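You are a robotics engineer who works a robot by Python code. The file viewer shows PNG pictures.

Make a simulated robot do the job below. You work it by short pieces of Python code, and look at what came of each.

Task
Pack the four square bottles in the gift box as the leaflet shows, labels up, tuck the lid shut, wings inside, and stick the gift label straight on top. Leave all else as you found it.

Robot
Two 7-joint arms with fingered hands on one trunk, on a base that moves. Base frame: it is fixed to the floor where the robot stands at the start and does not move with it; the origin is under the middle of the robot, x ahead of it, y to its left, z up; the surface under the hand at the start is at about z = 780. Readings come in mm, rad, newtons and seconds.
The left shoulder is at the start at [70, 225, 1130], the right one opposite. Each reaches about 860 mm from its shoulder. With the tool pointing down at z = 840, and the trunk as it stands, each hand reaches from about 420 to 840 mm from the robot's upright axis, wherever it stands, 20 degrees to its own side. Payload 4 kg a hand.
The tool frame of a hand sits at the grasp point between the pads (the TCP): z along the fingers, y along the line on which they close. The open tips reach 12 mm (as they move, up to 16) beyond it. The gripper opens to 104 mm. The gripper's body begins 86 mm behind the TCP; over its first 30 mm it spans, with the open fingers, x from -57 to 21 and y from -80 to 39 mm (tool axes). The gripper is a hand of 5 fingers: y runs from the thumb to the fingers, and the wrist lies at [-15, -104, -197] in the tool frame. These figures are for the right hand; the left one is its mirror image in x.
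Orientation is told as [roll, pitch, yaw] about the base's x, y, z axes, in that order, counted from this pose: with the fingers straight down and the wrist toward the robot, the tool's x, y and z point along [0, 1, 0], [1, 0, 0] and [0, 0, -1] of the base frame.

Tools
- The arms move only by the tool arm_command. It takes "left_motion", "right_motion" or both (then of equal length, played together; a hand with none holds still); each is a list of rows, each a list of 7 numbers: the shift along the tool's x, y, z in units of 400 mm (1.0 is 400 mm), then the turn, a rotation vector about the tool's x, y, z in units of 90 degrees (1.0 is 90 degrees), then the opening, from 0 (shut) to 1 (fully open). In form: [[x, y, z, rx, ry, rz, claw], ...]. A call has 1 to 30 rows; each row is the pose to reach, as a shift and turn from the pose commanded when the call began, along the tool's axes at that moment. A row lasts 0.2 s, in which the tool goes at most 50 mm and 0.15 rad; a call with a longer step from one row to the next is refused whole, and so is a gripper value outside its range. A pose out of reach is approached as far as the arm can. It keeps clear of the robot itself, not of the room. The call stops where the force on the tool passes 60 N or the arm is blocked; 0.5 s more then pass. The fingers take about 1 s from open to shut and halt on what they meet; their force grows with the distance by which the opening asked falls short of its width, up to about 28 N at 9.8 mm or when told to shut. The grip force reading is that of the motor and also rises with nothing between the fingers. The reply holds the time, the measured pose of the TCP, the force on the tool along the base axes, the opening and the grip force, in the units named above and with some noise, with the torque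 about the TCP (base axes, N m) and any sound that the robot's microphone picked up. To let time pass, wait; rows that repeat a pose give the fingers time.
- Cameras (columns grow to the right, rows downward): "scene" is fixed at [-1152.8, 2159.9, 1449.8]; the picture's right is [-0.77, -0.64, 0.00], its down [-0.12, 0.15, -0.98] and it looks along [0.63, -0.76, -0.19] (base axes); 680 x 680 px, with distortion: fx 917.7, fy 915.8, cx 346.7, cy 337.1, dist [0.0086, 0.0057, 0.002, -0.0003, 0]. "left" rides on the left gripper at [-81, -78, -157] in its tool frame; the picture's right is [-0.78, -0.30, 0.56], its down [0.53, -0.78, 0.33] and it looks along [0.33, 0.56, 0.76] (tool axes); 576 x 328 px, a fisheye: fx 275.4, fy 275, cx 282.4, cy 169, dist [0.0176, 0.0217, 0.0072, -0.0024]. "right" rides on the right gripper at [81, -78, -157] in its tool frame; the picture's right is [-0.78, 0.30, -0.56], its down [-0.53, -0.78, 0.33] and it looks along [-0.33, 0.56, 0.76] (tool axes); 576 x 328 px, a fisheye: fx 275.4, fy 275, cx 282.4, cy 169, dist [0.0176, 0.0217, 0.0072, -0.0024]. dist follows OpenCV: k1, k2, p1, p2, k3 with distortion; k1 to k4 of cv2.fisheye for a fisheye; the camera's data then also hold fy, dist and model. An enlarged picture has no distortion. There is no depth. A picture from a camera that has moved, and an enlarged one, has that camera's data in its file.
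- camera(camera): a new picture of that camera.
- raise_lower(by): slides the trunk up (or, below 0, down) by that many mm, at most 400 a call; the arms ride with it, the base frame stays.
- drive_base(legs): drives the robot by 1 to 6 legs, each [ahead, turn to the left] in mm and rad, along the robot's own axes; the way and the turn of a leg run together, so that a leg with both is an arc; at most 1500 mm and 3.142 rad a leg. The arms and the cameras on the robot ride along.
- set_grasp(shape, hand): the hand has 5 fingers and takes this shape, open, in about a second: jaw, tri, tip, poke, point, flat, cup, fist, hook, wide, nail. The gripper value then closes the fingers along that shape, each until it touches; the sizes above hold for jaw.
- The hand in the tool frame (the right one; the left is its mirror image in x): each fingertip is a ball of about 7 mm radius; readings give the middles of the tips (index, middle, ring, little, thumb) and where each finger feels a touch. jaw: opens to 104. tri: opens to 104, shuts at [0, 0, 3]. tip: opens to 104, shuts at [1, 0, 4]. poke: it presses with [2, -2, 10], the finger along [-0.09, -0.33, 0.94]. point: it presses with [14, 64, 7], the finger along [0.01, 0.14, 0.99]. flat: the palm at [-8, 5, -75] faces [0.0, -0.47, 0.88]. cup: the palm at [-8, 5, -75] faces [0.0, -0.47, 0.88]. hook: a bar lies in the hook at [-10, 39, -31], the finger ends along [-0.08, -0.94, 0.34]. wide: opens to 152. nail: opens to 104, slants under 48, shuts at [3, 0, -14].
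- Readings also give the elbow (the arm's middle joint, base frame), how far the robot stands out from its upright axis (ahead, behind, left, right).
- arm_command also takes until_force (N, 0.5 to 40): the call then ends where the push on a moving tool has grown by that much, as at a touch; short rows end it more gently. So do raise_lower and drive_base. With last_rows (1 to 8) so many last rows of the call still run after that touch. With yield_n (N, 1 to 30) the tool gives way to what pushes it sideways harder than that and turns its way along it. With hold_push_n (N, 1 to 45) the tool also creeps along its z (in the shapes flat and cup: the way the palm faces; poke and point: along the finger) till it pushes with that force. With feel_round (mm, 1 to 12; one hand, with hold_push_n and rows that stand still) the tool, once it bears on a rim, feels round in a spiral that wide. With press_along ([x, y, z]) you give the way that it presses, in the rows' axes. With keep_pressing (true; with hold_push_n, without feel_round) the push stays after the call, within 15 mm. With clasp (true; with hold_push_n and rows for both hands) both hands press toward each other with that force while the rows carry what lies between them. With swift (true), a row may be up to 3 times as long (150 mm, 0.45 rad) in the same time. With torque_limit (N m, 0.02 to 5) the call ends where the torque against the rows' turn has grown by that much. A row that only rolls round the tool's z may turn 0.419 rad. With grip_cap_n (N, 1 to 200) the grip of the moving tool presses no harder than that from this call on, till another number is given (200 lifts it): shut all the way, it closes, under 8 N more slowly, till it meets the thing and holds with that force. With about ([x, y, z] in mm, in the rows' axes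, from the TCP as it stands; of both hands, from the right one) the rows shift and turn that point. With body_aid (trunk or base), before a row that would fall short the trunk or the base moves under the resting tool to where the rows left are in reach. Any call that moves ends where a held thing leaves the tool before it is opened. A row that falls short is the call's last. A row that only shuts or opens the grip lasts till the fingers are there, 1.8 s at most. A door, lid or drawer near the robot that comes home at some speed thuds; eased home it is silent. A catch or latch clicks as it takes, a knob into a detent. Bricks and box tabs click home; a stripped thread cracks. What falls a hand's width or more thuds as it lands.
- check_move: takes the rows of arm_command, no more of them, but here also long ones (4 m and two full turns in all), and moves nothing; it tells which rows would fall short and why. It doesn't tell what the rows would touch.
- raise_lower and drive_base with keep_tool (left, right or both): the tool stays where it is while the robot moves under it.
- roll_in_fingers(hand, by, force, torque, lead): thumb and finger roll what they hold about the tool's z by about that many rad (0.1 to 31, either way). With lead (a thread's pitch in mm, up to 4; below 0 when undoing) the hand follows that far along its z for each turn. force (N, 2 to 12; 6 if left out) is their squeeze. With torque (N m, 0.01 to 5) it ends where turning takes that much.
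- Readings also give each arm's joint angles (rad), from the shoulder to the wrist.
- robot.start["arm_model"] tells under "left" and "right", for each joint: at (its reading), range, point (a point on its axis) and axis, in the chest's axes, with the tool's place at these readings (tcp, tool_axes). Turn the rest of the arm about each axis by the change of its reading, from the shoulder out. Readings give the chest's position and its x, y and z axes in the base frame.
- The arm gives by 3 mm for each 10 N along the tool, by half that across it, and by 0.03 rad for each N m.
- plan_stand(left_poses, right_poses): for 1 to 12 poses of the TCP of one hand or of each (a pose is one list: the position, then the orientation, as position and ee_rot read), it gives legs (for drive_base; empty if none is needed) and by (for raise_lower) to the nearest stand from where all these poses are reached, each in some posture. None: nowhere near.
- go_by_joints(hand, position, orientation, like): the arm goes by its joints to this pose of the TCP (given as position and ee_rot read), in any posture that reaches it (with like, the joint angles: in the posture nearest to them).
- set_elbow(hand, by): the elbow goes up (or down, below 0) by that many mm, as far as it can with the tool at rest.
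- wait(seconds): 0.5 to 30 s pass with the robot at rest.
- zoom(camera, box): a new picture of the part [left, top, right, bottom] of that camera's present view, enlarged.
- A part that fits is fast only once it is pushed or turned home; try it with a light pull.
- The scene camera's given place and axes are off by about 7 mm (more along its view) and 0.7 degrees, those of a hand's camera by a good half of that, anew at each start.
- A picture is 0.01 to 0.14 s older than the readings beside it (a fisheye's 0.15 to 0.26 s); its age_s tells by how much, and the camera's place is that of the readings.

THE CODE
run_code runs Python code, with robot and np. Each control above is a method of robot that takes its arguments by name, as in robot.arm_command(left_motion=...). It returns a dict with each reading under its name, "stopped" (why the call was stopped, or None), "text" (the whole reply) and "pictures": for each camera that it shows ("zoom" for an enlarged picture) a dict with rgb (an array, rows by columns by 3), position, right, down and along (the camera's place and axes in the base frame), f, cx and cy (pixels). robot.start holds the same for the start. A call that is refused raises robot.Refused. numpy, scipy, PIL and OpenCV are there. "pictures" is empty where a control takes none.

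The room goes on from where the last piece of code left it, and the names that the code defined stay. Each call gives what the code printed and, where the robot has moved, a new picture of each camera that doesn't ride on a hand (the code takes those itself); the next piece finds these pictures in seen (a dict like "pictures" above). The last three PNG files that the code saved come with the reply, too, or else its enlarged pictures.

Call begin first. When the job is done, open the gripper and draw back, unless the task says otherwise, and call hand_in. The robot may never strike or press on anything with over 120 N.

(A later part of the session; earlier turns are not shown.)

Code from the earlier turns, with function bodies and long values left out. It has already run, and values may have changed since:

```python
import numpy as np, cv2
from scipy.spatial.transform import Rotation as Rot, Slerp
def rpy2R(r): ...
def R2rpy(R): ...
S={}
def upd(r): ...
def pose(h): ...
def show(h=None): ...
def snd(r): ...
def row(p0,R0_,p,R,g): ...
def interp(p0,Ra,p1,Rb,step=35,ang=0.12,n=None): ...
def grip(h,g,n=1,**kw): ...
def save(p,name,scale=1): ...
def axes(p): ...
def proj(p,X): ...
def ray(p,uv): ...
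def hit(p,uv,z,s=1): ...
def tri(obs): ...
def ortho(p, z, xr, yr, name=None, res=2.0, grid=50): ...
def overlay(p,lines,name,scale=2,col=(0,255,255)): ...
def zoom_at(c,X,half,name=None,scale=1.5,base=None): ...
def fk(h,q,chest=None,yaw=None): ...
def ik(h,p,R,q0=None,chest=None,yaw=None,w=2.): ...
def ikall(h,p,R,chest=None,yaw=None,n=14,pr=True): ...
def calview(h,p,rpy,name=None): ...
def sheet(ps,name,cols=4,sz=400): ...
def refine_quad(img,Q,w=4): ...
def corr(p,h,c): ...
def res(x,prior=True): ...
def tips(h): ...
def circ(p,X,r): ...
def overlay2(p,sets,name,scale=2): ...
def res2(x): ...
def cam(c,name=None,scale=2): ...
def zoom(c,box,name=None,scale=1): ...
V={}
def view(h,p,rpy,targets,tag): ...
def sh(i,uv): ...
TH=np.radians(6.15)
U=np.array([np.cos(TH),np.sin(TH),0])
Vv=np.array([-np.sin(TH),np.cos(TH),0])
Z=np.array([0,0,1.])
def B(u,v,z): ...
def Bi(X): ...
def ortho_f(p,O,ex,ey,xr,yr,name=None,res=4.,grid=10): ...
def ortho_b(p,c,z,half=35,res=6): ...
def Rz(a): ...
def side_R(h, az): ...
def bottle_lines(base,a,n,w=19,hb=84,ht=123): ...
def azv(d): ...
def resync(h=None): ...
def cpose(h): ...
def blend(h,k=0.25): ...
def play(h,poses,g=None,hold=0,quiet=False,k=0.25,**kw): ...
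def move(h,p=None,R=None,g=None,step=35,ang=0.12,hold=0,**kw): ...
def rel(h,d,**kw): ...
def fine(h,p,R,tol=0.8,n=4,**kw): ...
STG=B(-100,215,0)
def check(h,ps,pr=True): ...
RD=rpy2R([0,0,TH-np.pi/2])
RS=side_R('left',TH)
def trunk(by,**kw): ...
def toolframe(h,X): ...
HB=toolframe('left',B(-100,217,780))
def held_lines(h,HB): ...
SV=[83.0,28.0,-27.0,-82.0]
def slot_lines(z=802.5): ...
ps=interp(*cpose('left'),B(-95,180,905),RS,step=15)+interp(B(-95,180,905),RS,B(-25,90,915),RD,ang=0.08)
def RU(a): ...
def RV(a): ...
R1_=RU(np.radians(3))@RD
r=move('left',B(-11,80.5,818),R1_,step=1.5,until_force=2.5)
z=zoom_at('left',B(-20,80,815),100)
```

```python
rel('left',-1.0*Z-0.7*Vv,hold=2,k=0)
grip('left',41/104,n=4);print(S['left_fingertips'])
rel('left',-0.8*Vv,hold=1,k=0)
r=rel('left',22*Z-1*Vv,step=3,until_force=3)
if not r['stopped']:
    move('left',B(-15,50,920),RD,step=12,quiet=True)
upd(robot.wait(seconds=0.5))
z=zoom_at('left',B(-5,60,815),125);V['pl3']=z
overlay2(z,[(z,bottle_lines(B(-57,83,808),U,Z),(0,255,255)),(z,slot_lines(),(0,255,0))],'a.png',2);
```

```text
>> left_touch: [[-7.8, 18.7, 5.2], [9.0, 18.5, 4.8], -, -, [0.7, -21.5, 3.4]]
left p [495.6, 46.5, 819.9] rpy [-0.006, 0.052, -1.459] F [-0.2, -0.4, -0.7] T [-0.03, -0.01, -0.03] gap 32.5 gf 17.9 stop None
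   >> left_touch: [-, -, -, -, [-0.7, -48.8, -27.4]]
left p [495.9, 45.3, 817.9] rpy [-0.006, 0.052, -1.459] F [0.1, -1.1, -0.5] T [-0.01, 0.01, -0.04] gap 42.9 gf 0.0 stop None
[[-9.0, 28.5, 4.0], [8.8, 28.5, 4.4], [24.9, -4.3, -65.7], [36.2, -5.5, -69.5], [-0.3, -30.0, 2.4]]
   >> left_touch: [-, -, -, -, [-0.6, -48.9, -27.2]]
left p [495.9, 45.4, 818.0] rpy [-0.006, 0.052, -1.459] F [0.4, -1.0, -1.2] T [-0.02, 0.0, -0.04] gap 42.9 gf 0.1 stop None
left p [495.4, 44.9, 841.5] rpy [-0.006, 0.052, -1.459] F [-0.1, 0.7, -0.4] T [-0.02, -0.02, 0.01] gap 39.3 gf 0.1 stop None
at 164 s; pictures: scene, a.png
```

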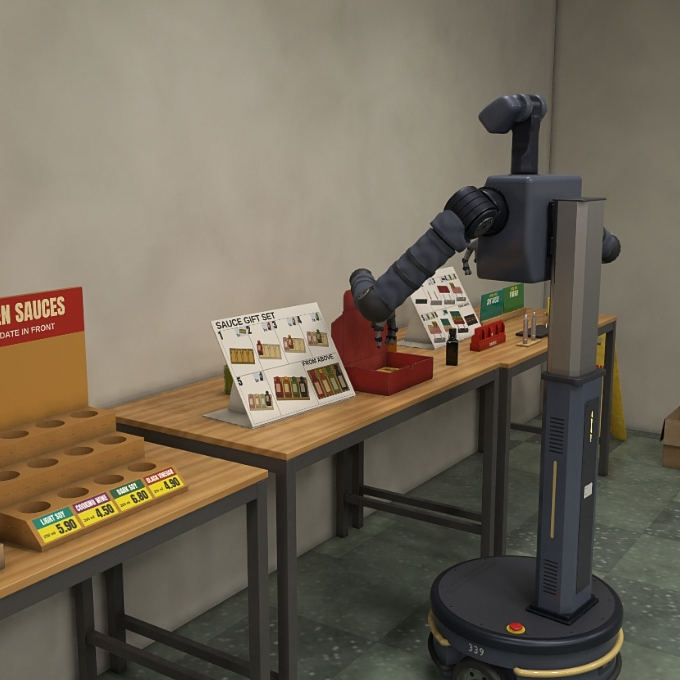

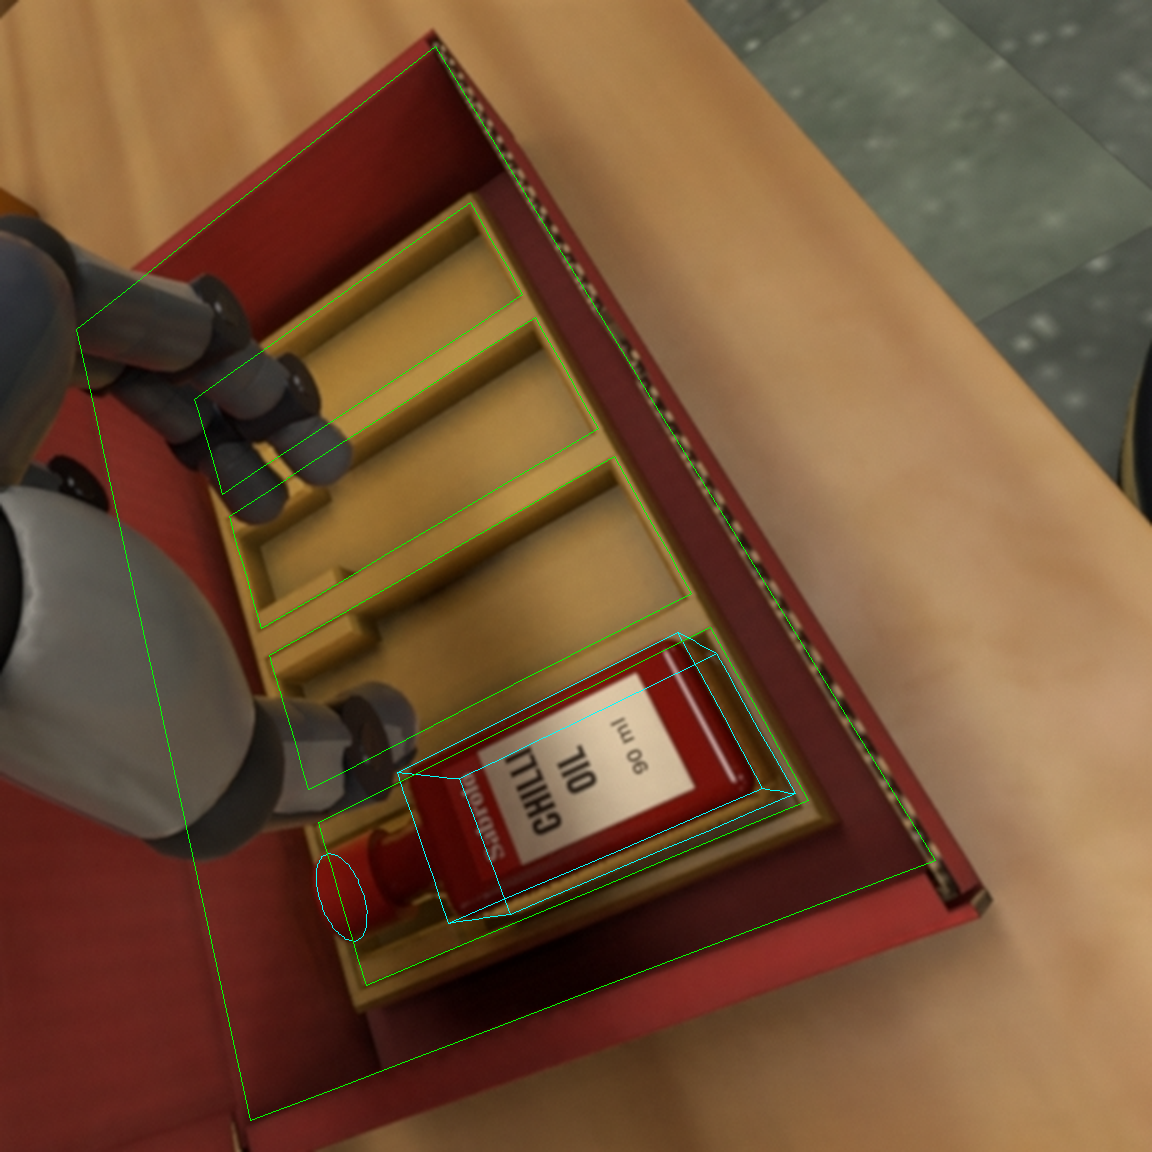

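```python
move('left',B(-90,150,1000),RD,quiet=True)
move('left',[430,430,1120],[0,0,0],quiet=True)
show()
A=np.array([710.1,-295.6,856])
for cx,zc in((0,1330),(0,1230),(100,1280),(130,1280)):
    print('chest',cx,zc)
    for yy in(-13,77):
        o=ikall('right',A,[0,0,np.radians(yy)],chest=[cx,0,zc],n=3,pr=False);print('  pick',yy,[(round(k[0],2),k[2].round()) for k in o[:1]])
    o=ikall('right',STG+[0,0,856],[0,0,TH],chest=[cx,0,zc],n=3,pr=False);print('  stage',[(round(k[0],2),k[1],k[2].round()) for k in o[:1]])
check('right',[([420,-100,1000],[0,0,0.3]),(STG+[0,0,985],[0,0,TH]),(STG+[0,0,856],[0,0,TH])]);
check('right',[([480,-270,1000],[0,0,1.2]),([480,-270,856],[0,0,2.2]),([480,-270,1000],[0,0,2.2])]);
check('right',[([480,-270,1000],[0,0,-0.5]),([480,-270,856],[0,0,np.radians(-84)])]);
```

```text
left p [429.4, 429.6, 1121.0] rpy [-0.01, -0.002, 0.002] F [0.0, 0.5, -1.1] T [-0.02, -0.01, -0.02] gap 39.4 gf 0.1 stop None
right p [429.5, -402.6, 1098.8] rpy [0.001, 0.002, 0.002] F [0.1, -0.7, 0.7] T [0.03, -0.01, -0.02] gap 63.6 gf 0.0 stop None
chest 0 1330
  pick -13 [(np.float64(0.63), array([ 298., -295., 1102.]))]
  pick 77 []
  stage [(np.float64(0.25), array([ 0.91, -0.16, -1.83,  1.42,  0.29, -1.44,  1.74]), array([ 322., -155., 1128.]))]
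chest 0 1230
  pick -13 [(np.float64(0.84), array([ 303., -356., 1035.]))]
  pick 77 []
  stage [(np.float64(0.23), array([ 0.58, -0.17, -1.3 ,  1.64, -0.09, -1.73,  1.2 ]), array([ 250., -150.,  964.]))]
chest 100 1280
  pick -13 [(np.float64(0.8), array([ 305., -352., 1007.]))]
  pick 77 [(np.float64(0.63), array([ 394., -382., 1094.]))]
  stage [(np.float64(0.25), array([ 0.32, -0.15, -1.44,  1.71, -0.33, -1.74,  1.27]), array([ 275., -155.,  975.]))]
chest 130 1280
  pick -13 [(np.float64(0.78), array([ 404., -473., 1200.]))]
  pick 77 [(np.float64(0.65), array([ 392., -407., 1082.]))]
  stage [(np.float64(0.17), array([-0.08, -0.23, -1.23,  1.74, -0.72, -1.58,  0.97]), array([ 180., -132.,  964.]))]
every row is in reach
every row is in reach
every row is in reach
at 168 s; pictures: scene
```

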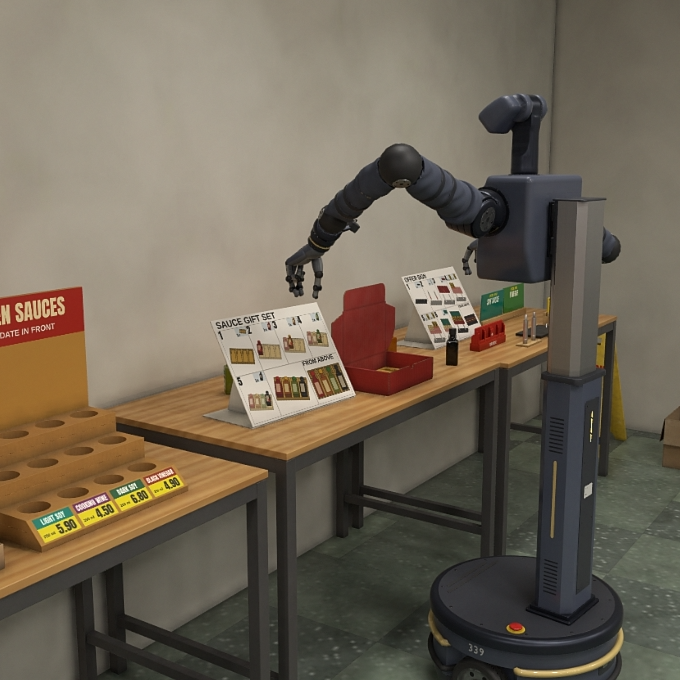

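```python
def drive(legs,**kw):
    r=upd(robot.drive_base(legs=legs,**kw));resync();snd(r);print('robot',S['robot x, y, heading'],S['chest position']);return r
drive([[100,0]])
trunk(-30)
ya=np.radians(77)
r=check('right',[([620,-340,1040],[0,0,ya]),([710,-295.6,980],[0,0,ya]),(A,[0,0,ya])])
if 'every' in r['text']:
    move('right',[620,-340,1040],[0,0,ya],quiet=True)
    move('right',[710,-295.6,980],[0,0,ya],quiet=True,step=25)
    move('right',[710,-295.6,930],[0,0,ya],step=15,until_force=4)
    upd(robot.wait(seconds=0.5))
    z=zoom_at('right',[710,-295.6,870],90)
    overlay2(z,[(z,bottle_lines([710.1,-295.6,780],Z,azv(-103)),(0,255,255))],'a.png',2);
    print(S['right_elbow'])
```

```text
robot [99.9, -0.8, -0.003] [99.8, -0.1, 1330.3]
chest [101.3, 0.0, 1302.1]
every row is in reach
right p [710.3, -296.7, 928.1] rpy [0.002, -0.002, 1.343] F [0.5, 0.4, -0.2] T [0.03, 0.01, -0.01] gap 63.6 gf 0.0 stop None
[391.9, -398.7, 1124.6]
at 178 s; pictures: scene, a.png
```

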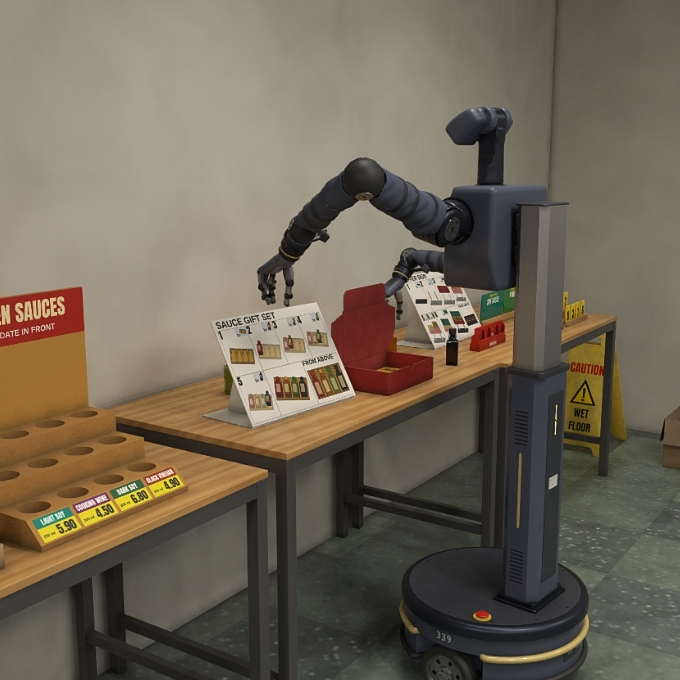

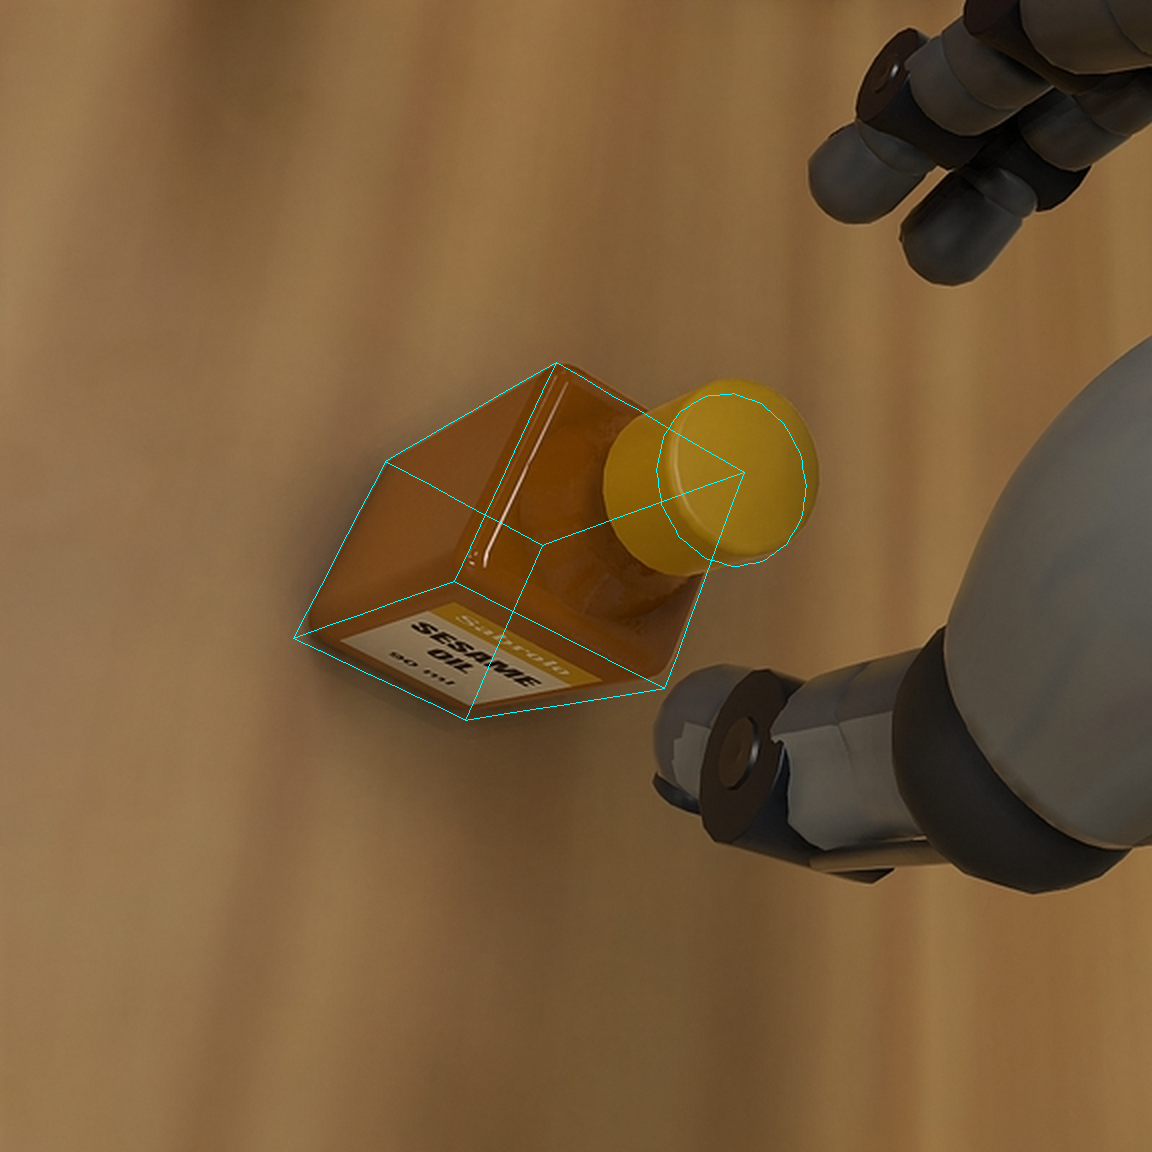

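```python
def top_pick(h,xy,yaw,z=856):
    p=np.array([xy[0],xy[1],z])
    r=move(h,p,[0,0,yaw],step=6,until_force=4)
    if r['stopped']: return False
    fine(h,p,[0,0,yaw],n=2,tol=1.2)
    grip(h,45/104,n=2)
    r=grip(h,0,n=2,grip_cap_n=16)
    S['zg']=pose(h)[0][2]
    rel(h,[0,0,25],step=6,hold=2)
    return True
ok=top_pick('right',(711,-294),ya)
if ok:
    move('right',[700,-310,990],[0,0,ya],step=20,quiet=True)
    move('right',[540,-290,1000],[0,0,0.7],step=25,ang=0.08,quiet=True)
    drive([[-100,0]])
    trunk(30)
    r=check('right',[([410,-50,1000],[0,0,0.4]),(STG+[0,0,985],[0,0,TH]),(STG+[0,0,856],[0,0,TH])])
    show()
```

```text
right p [711.1, -294.1, 853.9] rpy [0.002, -0.002, 1.343] F [0.3, -0.1, -0.1] T [0.03, 0.03, -0.02] gap 63.6 gf 0.0 stop None
right p [710.8, -292.7, 856.9] rpy [-0.005, 0.004, 1.343] F [0.1, 0.7, 0.0] T [-0.01, 0.02, -0.01] gap 63.6 gf 0.0 stop None
   err [-0.2  1.3  0.9] [-5.02 -3.97 -0.89]
right p [710.7, -292.8, 856.8] rpy [-0.005, 0.004, 1.343] F [-0.2, -0.3, 0.3] T [-0.02, 0.01, 0.0] gap 44.0 gf 0.1 stop None
   >> right_touch: [[9.0, 19.3, 4.6], [-8.9, 19.5, 4.4], -, -, [0.2, -20.6, 2.9]]
right p [710.6, -293.0, 856.4] rpy [-0.005, 0.004, 1.343] F [-0.2, -0.4, -0.9] T [0.03, -0.02, 0.0] gap 33.3 gf 16.1 stop None
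   >> right_touch: [[8.6, 18.1, 3.1], [-8.7, 18.2, 4.1], -, -, [-0.2, -21.9, 2.8]]
right p [711.3, -295.4, 881.6] rpy [-0.005, 0.004, 1.343] F [0.9, 0.1, -1.7] T [0.04, -0.02, -0.02] gap 31.2 gf 16.3 stop None
   >> right_touch: [[8.8, 18.2, 3.9], [-7.9, 18.3, 3.3], -, -, [1.4, -22.3, 3.7]]
robot [2.8, -2.0, -0.003] [0.7, -0.7, 1301.7]
   >> right_touch: [[8.9, 17.6, 4.6], [-8.2, 18.3, 3.9], -, -, [-0.2, -21.7, 3.3]]
chest [3.9, -0.5, 1331.1]
every row is in reach
left p [433.2, 430.9, 1120.0] rpy [-0.003, 0.0, 0.0] F [0.1, -0.9, 0.1] T [0.0, -0.01, 0.01] gap 39.4 gf 0.0 stop None
right p [441.7, -291.4, 1030.5] rpy [0.003, 0.003, 0.705] F [-0.4, -0.1, -2.1] T [-0.03, 0.0, 0.01] gap 31.3 gf 16.3 stop None
at 193 s; pictures: scene
```

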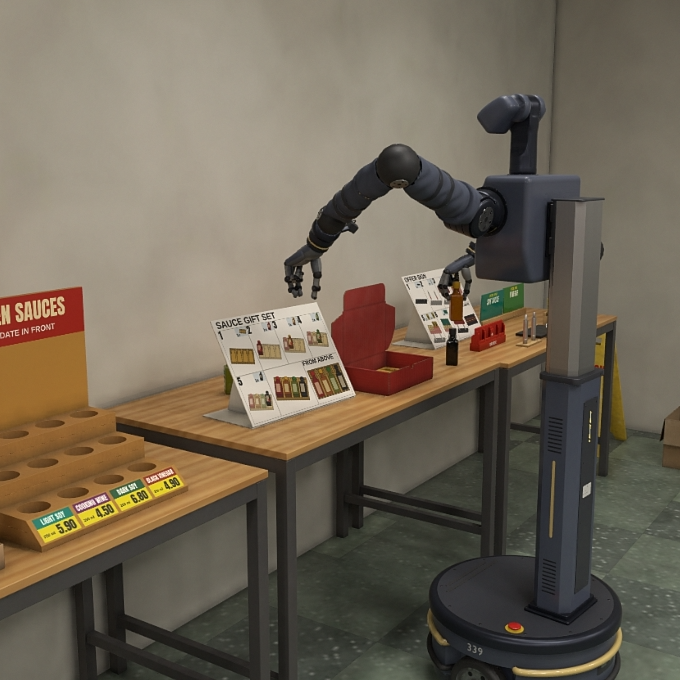

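```python
def set_down(h,P,yaw):
    move(h,P+[0,0,S['zg']+16],[0,0,yaw],step=15,hold=1,quiet=True)
    fine(h,P+[0,0,S['zg']+10],[0,0,yaw],n=2,tol=1.2)
    r=move(h,P+[0,0,S['zg']-5],[0,0,yaw],step=1.5,until_force=3)
    if r['stopped']: rel(h,[0,0,-1.0],hold=2,k=0)
    grip(h,41/104,n=3)
    grip(h,62/104,n=3)
    rel(h,[0,0,90],step=15,quiet=True)
    upd(robot.wait(seconds=0.5))
move('right',[410,-50,1000],[0,0,0.4],step=25,quiet=True)
move('right',STG+[0,0,985],[0,0,TH],step=25)
set_down('right',STG,TH)
z=zoom_at('right',STG+[0,0,850],90)
overlay2(z,[(z,bottle_lines(STG+[0,0,780],Z,-U),(0,255,255))],'a.png',2);
V['stg1']=z
move('right',[420,-100,1020],[0,0,0.2],quiet=True)
move('right',[430,-400,1050],[0,0,0.0],quiet=True)
move('left',[430,330,1090],[0,0,-0.5],quiet=True)
move('left',B(-140,217,1020),RD,g=62/104)
print(S['left_joint angles'],S['left_elbow'])
```

```text
>> right_touch: [[9.1, 19.0, 4.2], [-7.8, 17.6, 4.3], -, -, [0.6, -22.1, 3.4]]
right p [391.0, 169.3, 983.2] rpy [-0.001, -0.003, 0.105] F [0.0, -0.3, -2.1] T [0.01, 0.01, 0.0] gap 31.2 gf 16.0 stop None
right p [392.7, 171.3, 867.1] rpy [0.005, 0.003, 0.109] F [-0.6, -0.4, -1.5] T [0.0, 0.02, 0.0] gap 31.3 gf 15.7 stop None
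   err [0.33 0.4  0.7 ] [4.65 3.52 1.65]
   >> right_touch: [[8.7, 17.9, 3.9], [-9.4, 17.7, 3.4], -, -, [-0.1, -22.6, 3.5]]
   >> stopped in row 9 (right hand): the force on the tool changed by as much as was asked; the commanded pose now lies on the row's line, as far along as the tool got
right p [392.5, 171.3, 857.7] rpy [0.003, 0.003, 0.109] F [0.4, -0.3, -2.0] T [-0.02, 0.0, -0.03] gap 31.4 gf 15.8 stop stopped in row 9 (right hand): the force on the tool changed by as much as was asked; the commanded pose now lies on the row's line, as far along as the tool got
   >> right_touch: [[8.0, 18.0, 4.0], [-8.6, 18.4, 4.9], -, -, [-0.2, -21.8, 2.1]]
right p [392.0, 171.2, 857.5] rpy [0.005, 0.001, 0.109] F [0.9, 0.3, 0.5] T [-0.02, -0.06, 0.0] gap 31.4 gf 15.8 stop None
right p [392.7, 171.3, 856.0] rpy [0.005, 0.003, 0.109] F [-0.2, 0.1, 0.4] T [0.0, 0.01, 0.0] gap 40.0 gf 0.0 stop None
right p [392.9, 171.3, 856.1] rpy [0.005, 0.003, 0.109] F [0.3, -0.1, 0.4] T [0.01, 0.0, 0.03] gap 63.0 gf 0.1 stop None
left p [351.1, 167.5, 1020.2] rpy [0.003, -0.006, -1.464] F [-0.4, -0.1, 0.0] T [0.0, -0.02, -0.01] gap 64.1 gf 0.0 stop None
[0.346, 1.03, -0.579, 2.265, 1.424, -1.21, -0.602] [150.8, 501.3, 1167.7]
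at 219 s; pictures: scene, a.png
```

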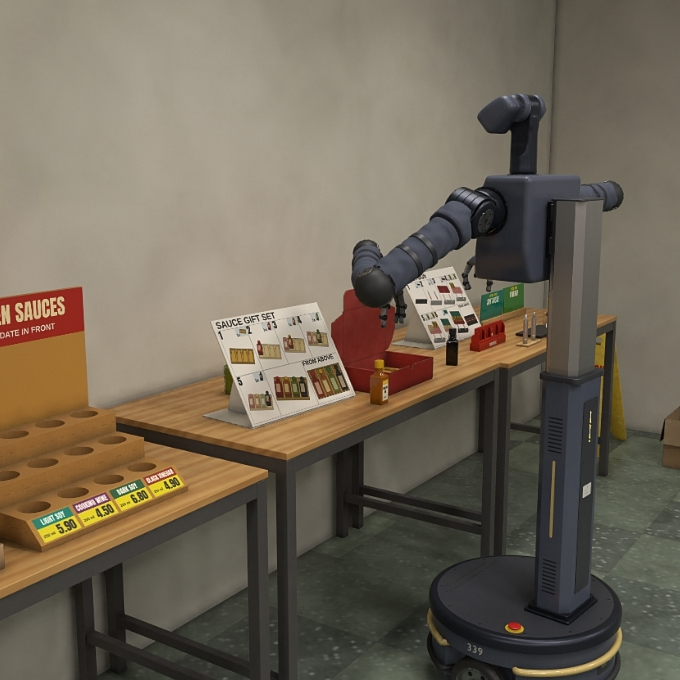

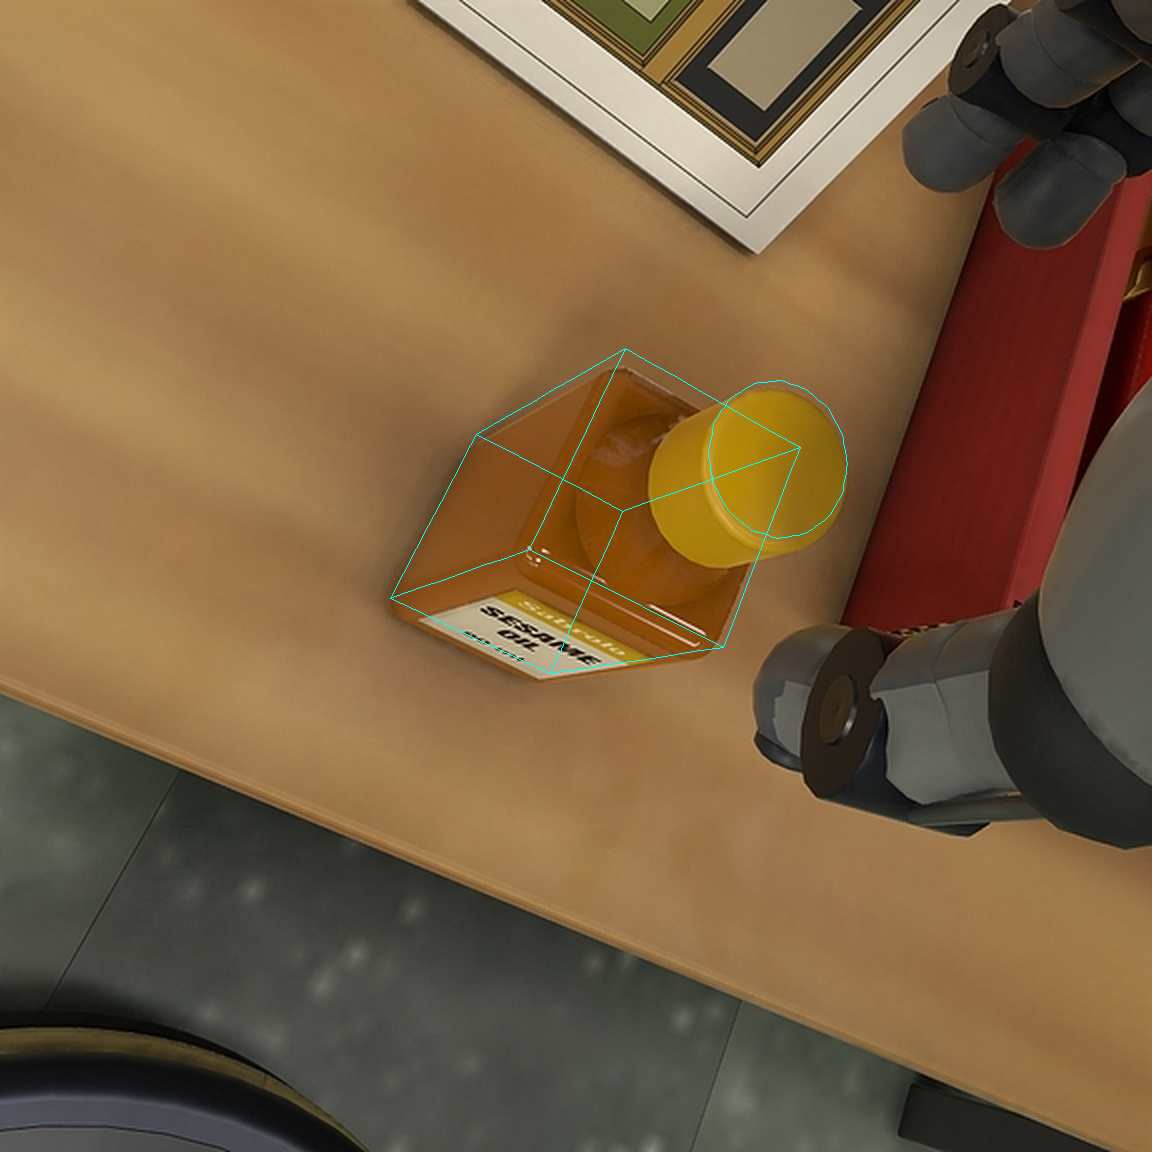

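```python
def side_approach(u,v):
    move('left',B(-160,v,960),RD,quiet=True)
    ps=interp(*cpose('left'),B(-175,v,870),RS,ang=0.1)
    r=check('left',ps+[(B(-160,v,829),RS),(B(-113,v,829),RS),(B(-113,v,930),RS),(B(-60,150,950),RD)])
    if 'every row' not in r['text']: return False
    play('left',ps,hold=1,quiet=True)
    move('left',B(u-48,v,840),RS,step=10,until_force=4)
    upd(robot.wait(seconds=0.5))
    z=zoom_at('left',B(u,v,830),110);V['stg2']=z
    overlay2(z,[(z,bottle_lines(B(u,v,780),Z,-U),(0,255,255))],'a.png',2)
    return True
side_approach(-102.5,215.5)
```

```text
every row is in reach
left p [342.9, 166.2, 840.0] rpy [1.571, 0.001, -1.459] F [-0.2, 0.2, -0.7] T [-0.01, -0.01, -0.01] gap 64.1 gf 0.1 stop None
at 225 s; pictures: scene, a.png
```

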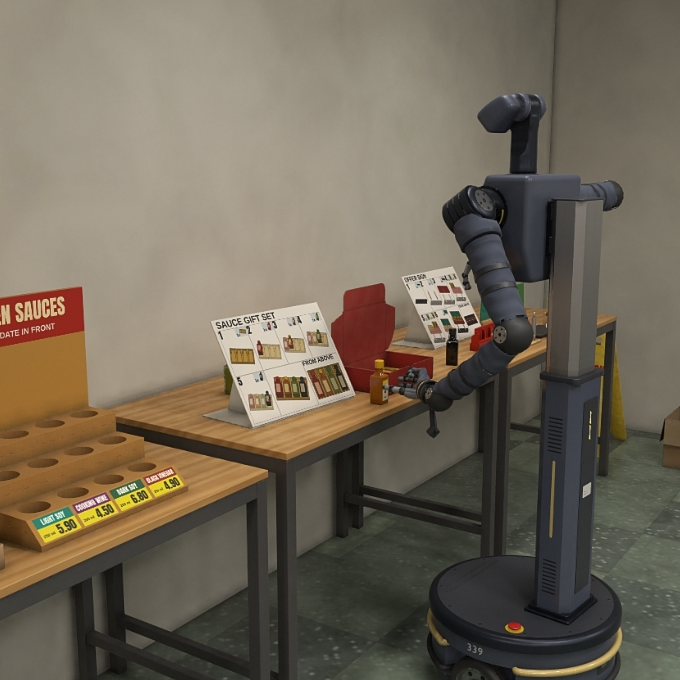

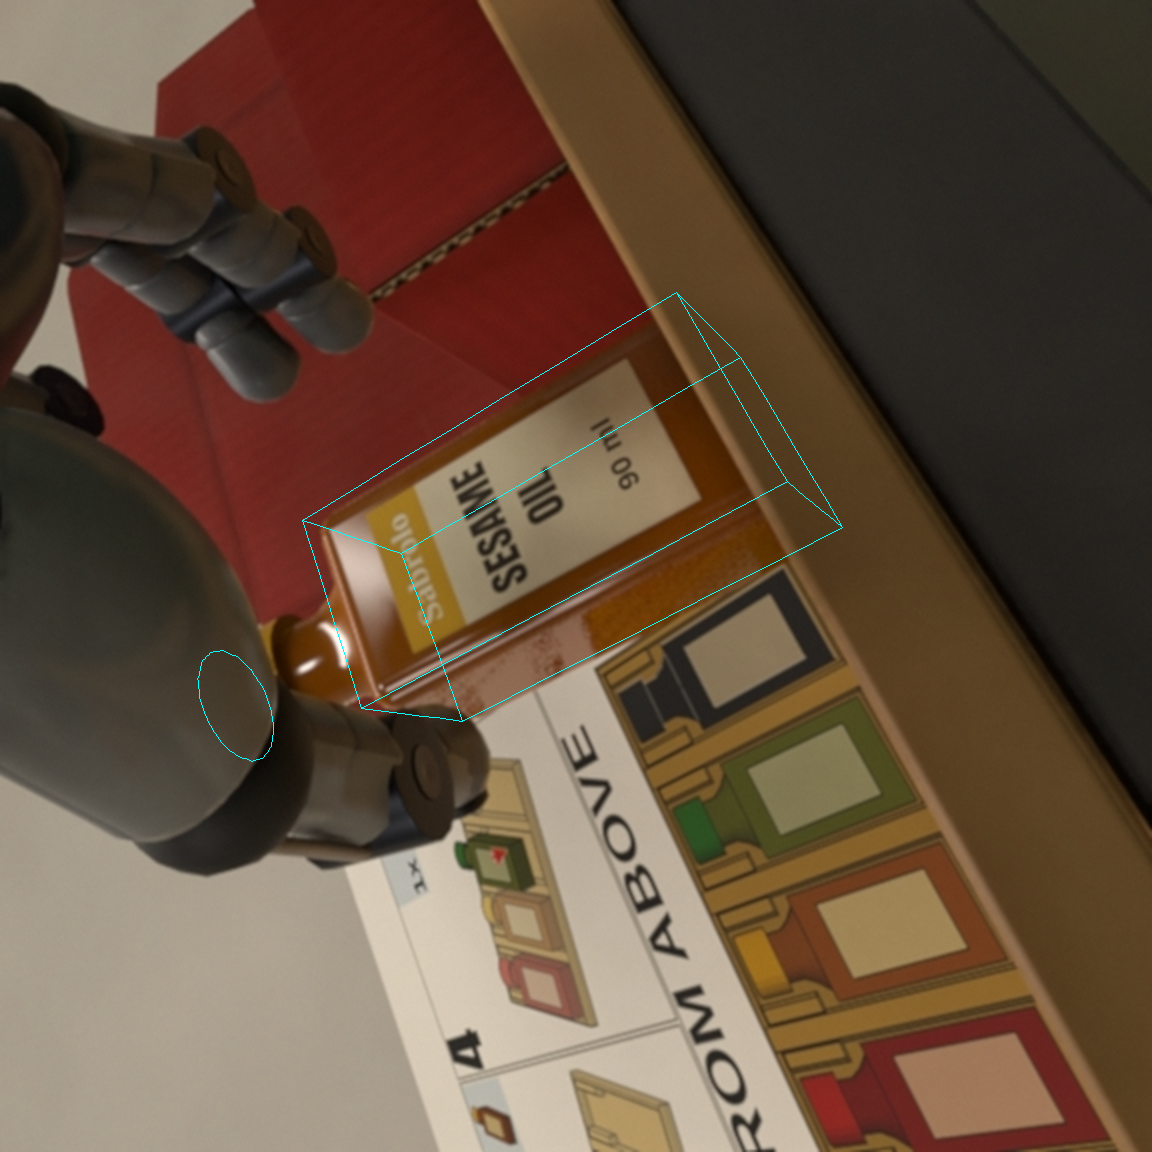

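```python
def side_grip(u,v,dep=13.8):
    global HB
    move('left',B(u-38,v,827),RS,step=8,until_force=4,quiet=True)
    r=move('left',B(u-dep,v,827),RS,step=5,until_force=3)
    fine('left',B(u-dep,v,827),RS)
    grip('left',46/104,n=2)
    r=grip('left',0,n=2,grip_cap_n=18)
    HB=toolframe('left',B(u,v,780));print('HB',HB)
    rel('left',[0,0,30],step=6,hold=2)
def to_slot(vs):
    ps=interp(*cpose('left'),B(-95,180,905),RS,step=15)+interp(B(-95,180,905),RS,B(-25,vs+10,915),RD,ang=0.08)
    r=check('left',ps[::2]+[(B(-10,vs,820),RD)])
    if 'every row' not in r['text']: return False
    play('left',ps,hold=1,quiet=True)
    move('left',B(-11,vs,875),RD,step=8,hold=1)
    upd(robot.wait(seconds=0.5))
    z=zoom_at('left',B(-15,vs,830),115);V['pl1']=z
    overlay2(z,[(z,held_lines('left',HB),(0,255,255)),(z,slot_lines(),(0,255,0))],'a.png',2);
    zoom_at('scene',pose('left')[0],40,'b.png',1.2);
side_grip(-102.5,216.5)
to_slot(26)
```

```text
left p [376.8, 169.7, 825.9] rpy [1.571, 0.001, -1.459] F [-0.9, -0.1, -0.2] T [0.04, -0.03, 0.03] gap 64.1 gf 0.0 stop None
left p [376.5, 170.7, 827.6] rpy [1.571, 0.001, -1.461] F [-0.8, -0.3, 0.1] T [0.0, -0.01, -0.01] gap 64.1 gf 0.0 stop None
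   err [0.49 0.05 0.6 ] [ 1.02 -0.09  2.46]
left p [376.5, 170.7, 827.5] rpy [1.571, 0.001, -1.461] F [-0.8, -0.5, 0.7] T [0.01, 0.02, 0.0] gap 45.5 gf 0.2 stop None
   >> left_touch: [[-8.9, 20.0, 3.5], [9.1, 20.1, 4.8], -, -, [0.6, -20.6, 3.2]]
left p [376.6, 170.7, 827.5] rpy [1.571, 0.001, -1.461] F [-0.8, -0.4, -0.2] T [0.0, -0.01, 0.02] gap 34.3 gf 17.5 stop None
HB [-47.5    0.07  13.19]
   >> left_touch: [[-9.3, 19.6, 4.1], [9.7, 19.2, 4.3], -, -, [0.3, -21.0, 2.2]]
left p [375.8, 171.0, 857.9] rpy [1.573, -0.004, -1.462] F [0.0, -0.4, -1.9] T [-0.02, 0.0, -0.01] gap 34.2 gf 18.3 stop None
every row is in reach
   >> left_touch: [[-8.4, 20.4, 4.0], [9.7, 20.4, 3.0], -, -, [0.6, -20.3, 3.5]]
left p [501.2, -7.6, 875.4] rpy [-0.003, -0.004, -1.466] F [0.7, 0.0, -1.9] T [-0.02, 0.03, 0.02] gap 32.8 gf 17.6 stop None
at 242 s; pictures: scene, a.png, b.png
```

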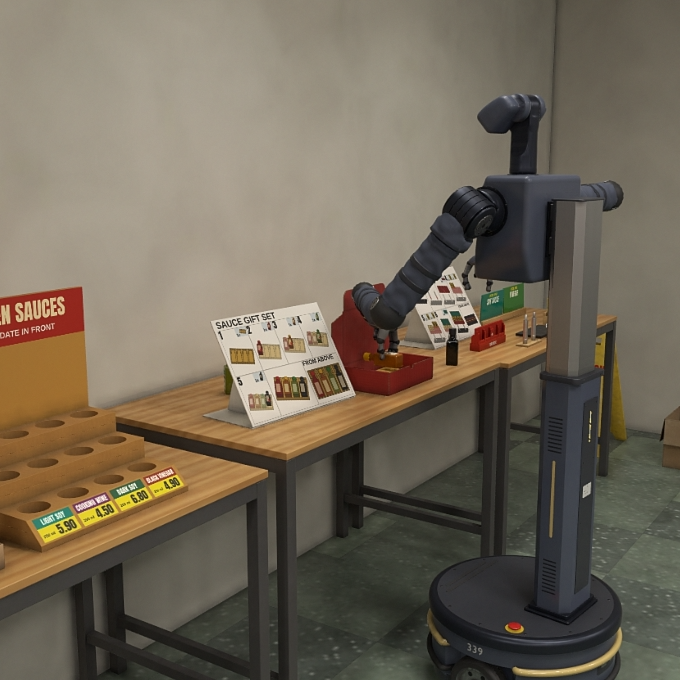

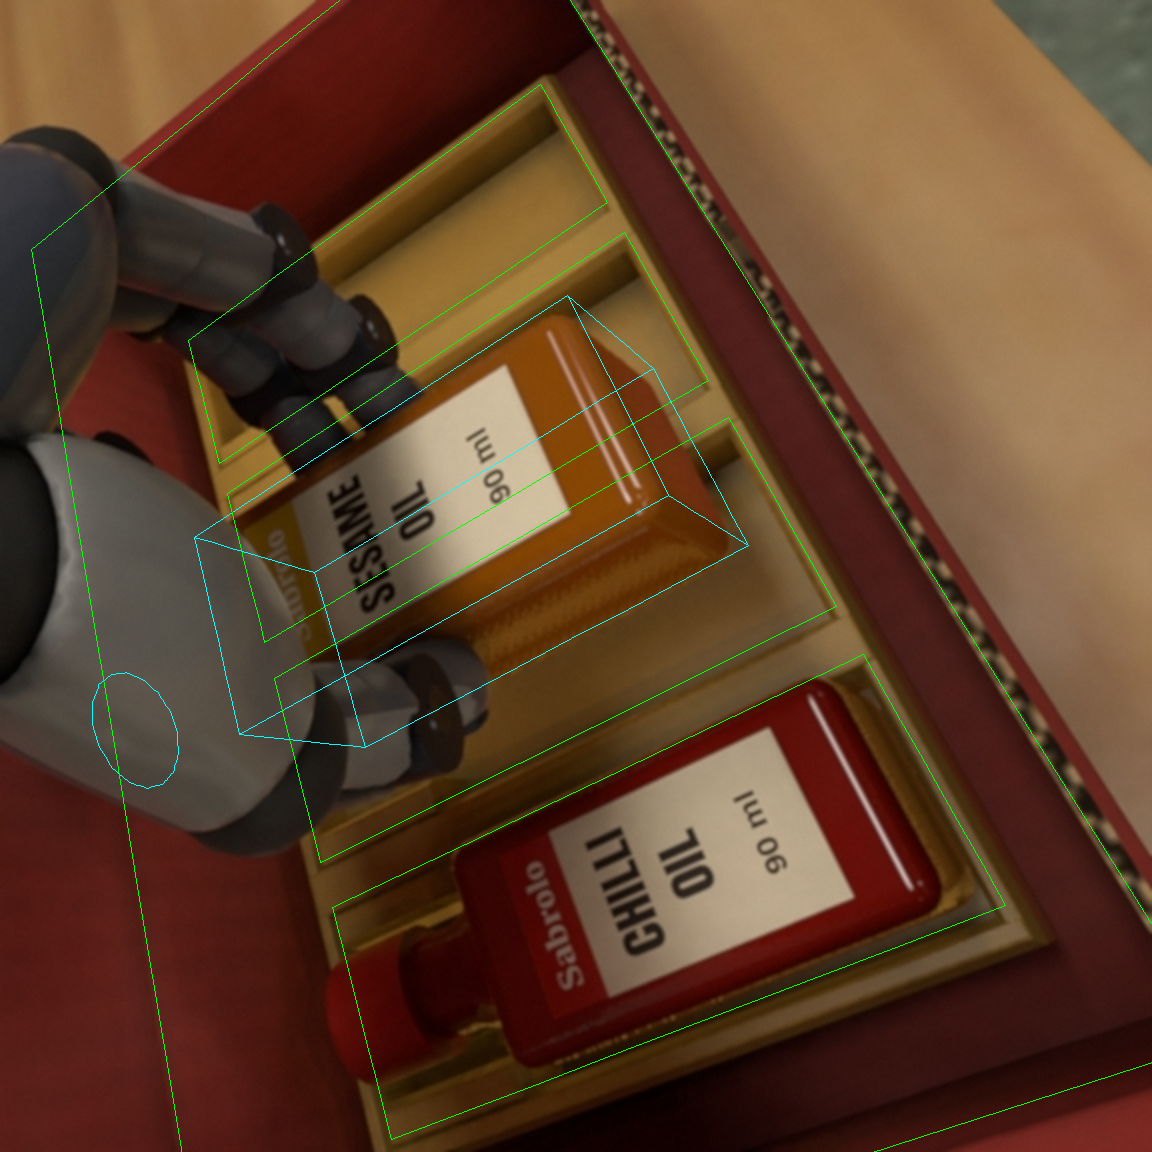

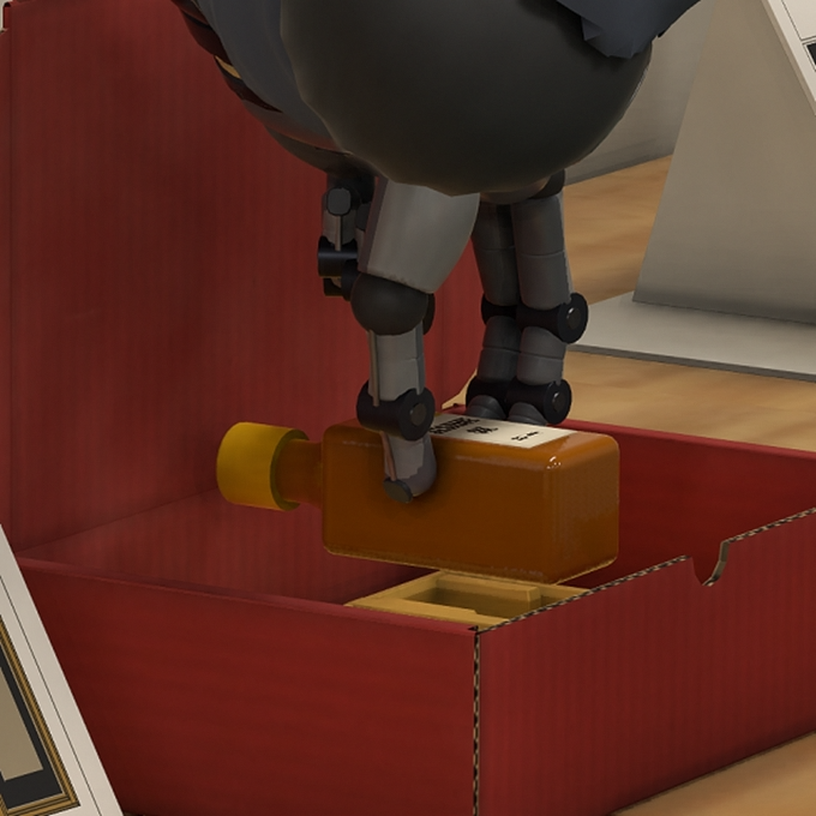

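```python
def lower_in(vs,u=-10.5):
    move('left',B(u,vs,848),R1_,step=6,until_force=3,quiet=True)
    fine('left',B(u,vs,843),R1_)
    r=move('left',B(u,vs,816),R1_,step=1.5,until_force=2.5)
    print(Bi(pose('left')[0]))
    upd(robot.wait(seconds=0.5));print(S.get('left_touch'),S['left_wrist_force'])
    z=zoom_at('left',B(-20,vs,815),100);V['pl2']=z
    overlay2(z,[(z,held_lines('left',HB),(0,255,255)),(z,slot_lines(),(0,255,0))],'a.png',2);
lower_in(25.0)
```

```text
left p [501.6, -8.4, 843.7] rpy [-0.001, 0.047, -1.467] F [0.2, -0.8, -1.8] T [-0.03, 0.03, 0.0] gap 32.3 gf 18.6 stop None
   err [-0.11  0.02  0.7 ] [-5.44  0.43 -3.49]
   >> left_touch: [[-9.4, 19.9, 3.7], [8.1, 20.4, 3.7], -, -, [-1.1, -20.0, 3.5]]
   >> stopped in row 18 (left hand): the force on the tool changed by as much as was asked; the commanded pose now lies on the row's line, as far along as the tool got
left p [501.8, -8.0, 821.1] rpy [-0.001, 0.047, -1.467] F [-0.7, 0.1, -2.5] T [0.02, 0.0, -0.01] gap 32.3 gf 17.9 stop stopped in row 18 (left hand): the force on the tool changed by as much as was asked; the commanded pose now lies on the row's line, as far along as the tool got
[-10.37  25.41 821.1 ]
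[[-8.5, 19.9, 3.7], [8.2, 20.1, 3.7], None, None, [0.7, -20.2, 3.0]] [-0.7, 0.8, -2.2]
at 250 s; pictures: scene, a.png
```

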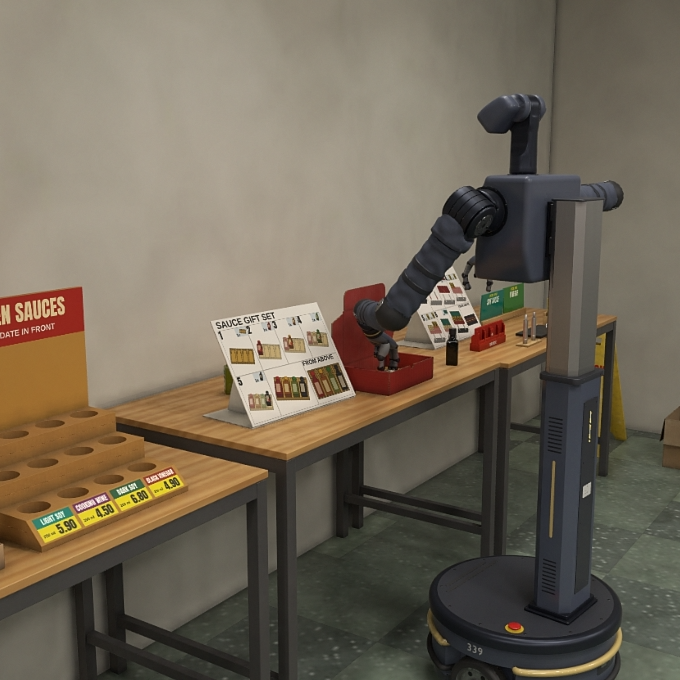

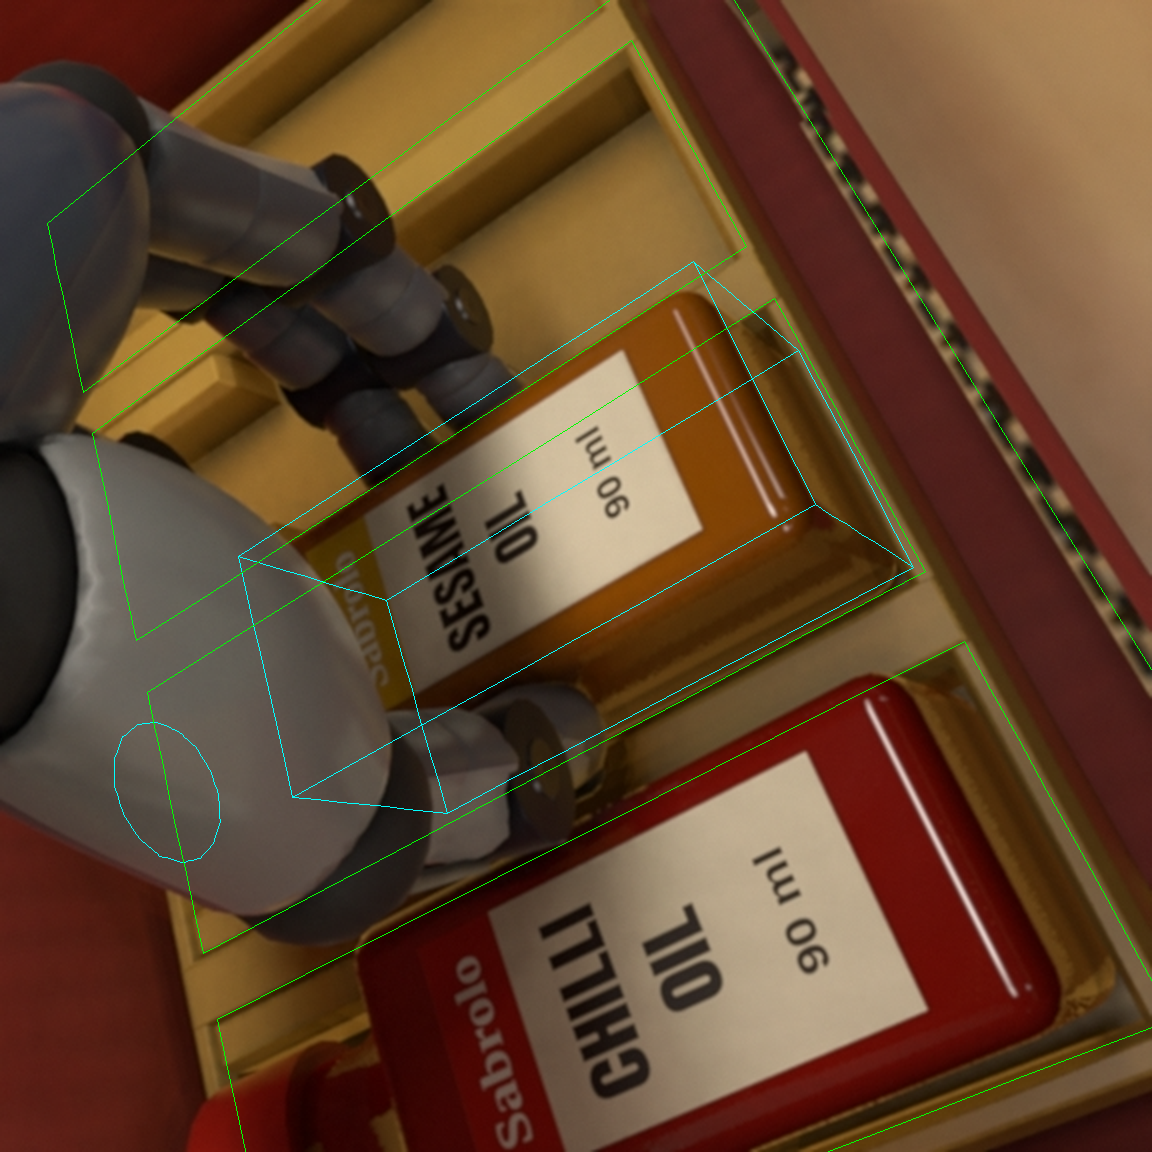

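```python
def release_out(vs):
    rel('left',-0.8*Z,hold=2,k=0)
    grip('left',41/104,n=4);print(S['left_fingertips'])
    r=rel('left',22*Z-1*Vv,step=3,until_force=3)
    if not r['stopped']:
        move('left',B(-15,vs-25,930),RD,step=12,quiet=True)
    upd(robot.wait(seconds=0.5))
    z=zoom_at('left',B(-5,vs+10,815),125);V['pl3']=z
    overlay2(z,[(z,slot_lines(),(0,255,0))],'a.png',2);
release_out(25)
move('left',B(-80,120,1010),RD,quiet=True)
move('left',[450,330,1150],[0,0,-0.6],quiet=True)
GRN=np.array([795,362,850.])
view('left',[700,480,1150],[0,0,0],[('g',GRN,45)],'g1')
view('left',[760,400,1150],[0,0,-0.5],[('g',GRN,45)],'g2')
sheet([V['g1g'],V['g2g']],'s.png',cols=2,sz=576)
print(S['left_elbow'])
```

```text
>> left_touch: [[-8.1, 20.3, 4.1], [7.5, 20.0, 4.1], -, -, [0.5, -20.3, 2.8]]
left p [502.0, -8.0, 820.9] rpy [-0.003, 0.045, -1.468] F [-0.7, 0.8, -1.2] T [-0.02, 0.01, 0.0] gap 32.3 gf 17.7 stop None
   >> left_touch: [-, -, -, -, [-0.3, -37.0, -1.6]]
left p [502.4, -8.0, 819.2] rpy [-0.001, 0.047, -1.466] F [-0.6, 0.1, -0.1] T [0.0, 0.0, 0.0] gap 42.8 gf 0.1 stop None
[[-9.5, 27.6, 4.0], [8.7, 27.9, 3.7], [24.9, -4.8, -66.0], [37.3, -4.6, -71.6], [-0.1, -28.9, 1.7]]
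left p [502.4, -9.0, 841.4] rpy [0.0, 0.047, -1.466] F [0.8, -0.7, -0.5] T [0.01, -0.01, -0.02] gap 41.4 gf 0.0 stop None
left p [700.1, 479.0, 1151.8] rpy [0.008, 0.002, -0.002] F [-0.1, -0.3, 0.0] T [0.01, 0.0, 0.01] gap 41.4 gf 0.0 stop None
   >> left hand out of reach, approached as far as the arm can: row 5 (row 5: joint 4 at its end (1 is at the shoulder); short by 5.0 mm and 0.017 rad)
left p [755.7, 402.6, 1149.0] rpy [0.001, 0.0, -0.472] F [-0.8, -0.3, 0.5] T [0.02, -0.02, 0.0] gap 41.4 gf 0.0 stop None
[379.0, 341.9, 1347.5]
at 266 s; pictures: scene, a.png, s.png
```

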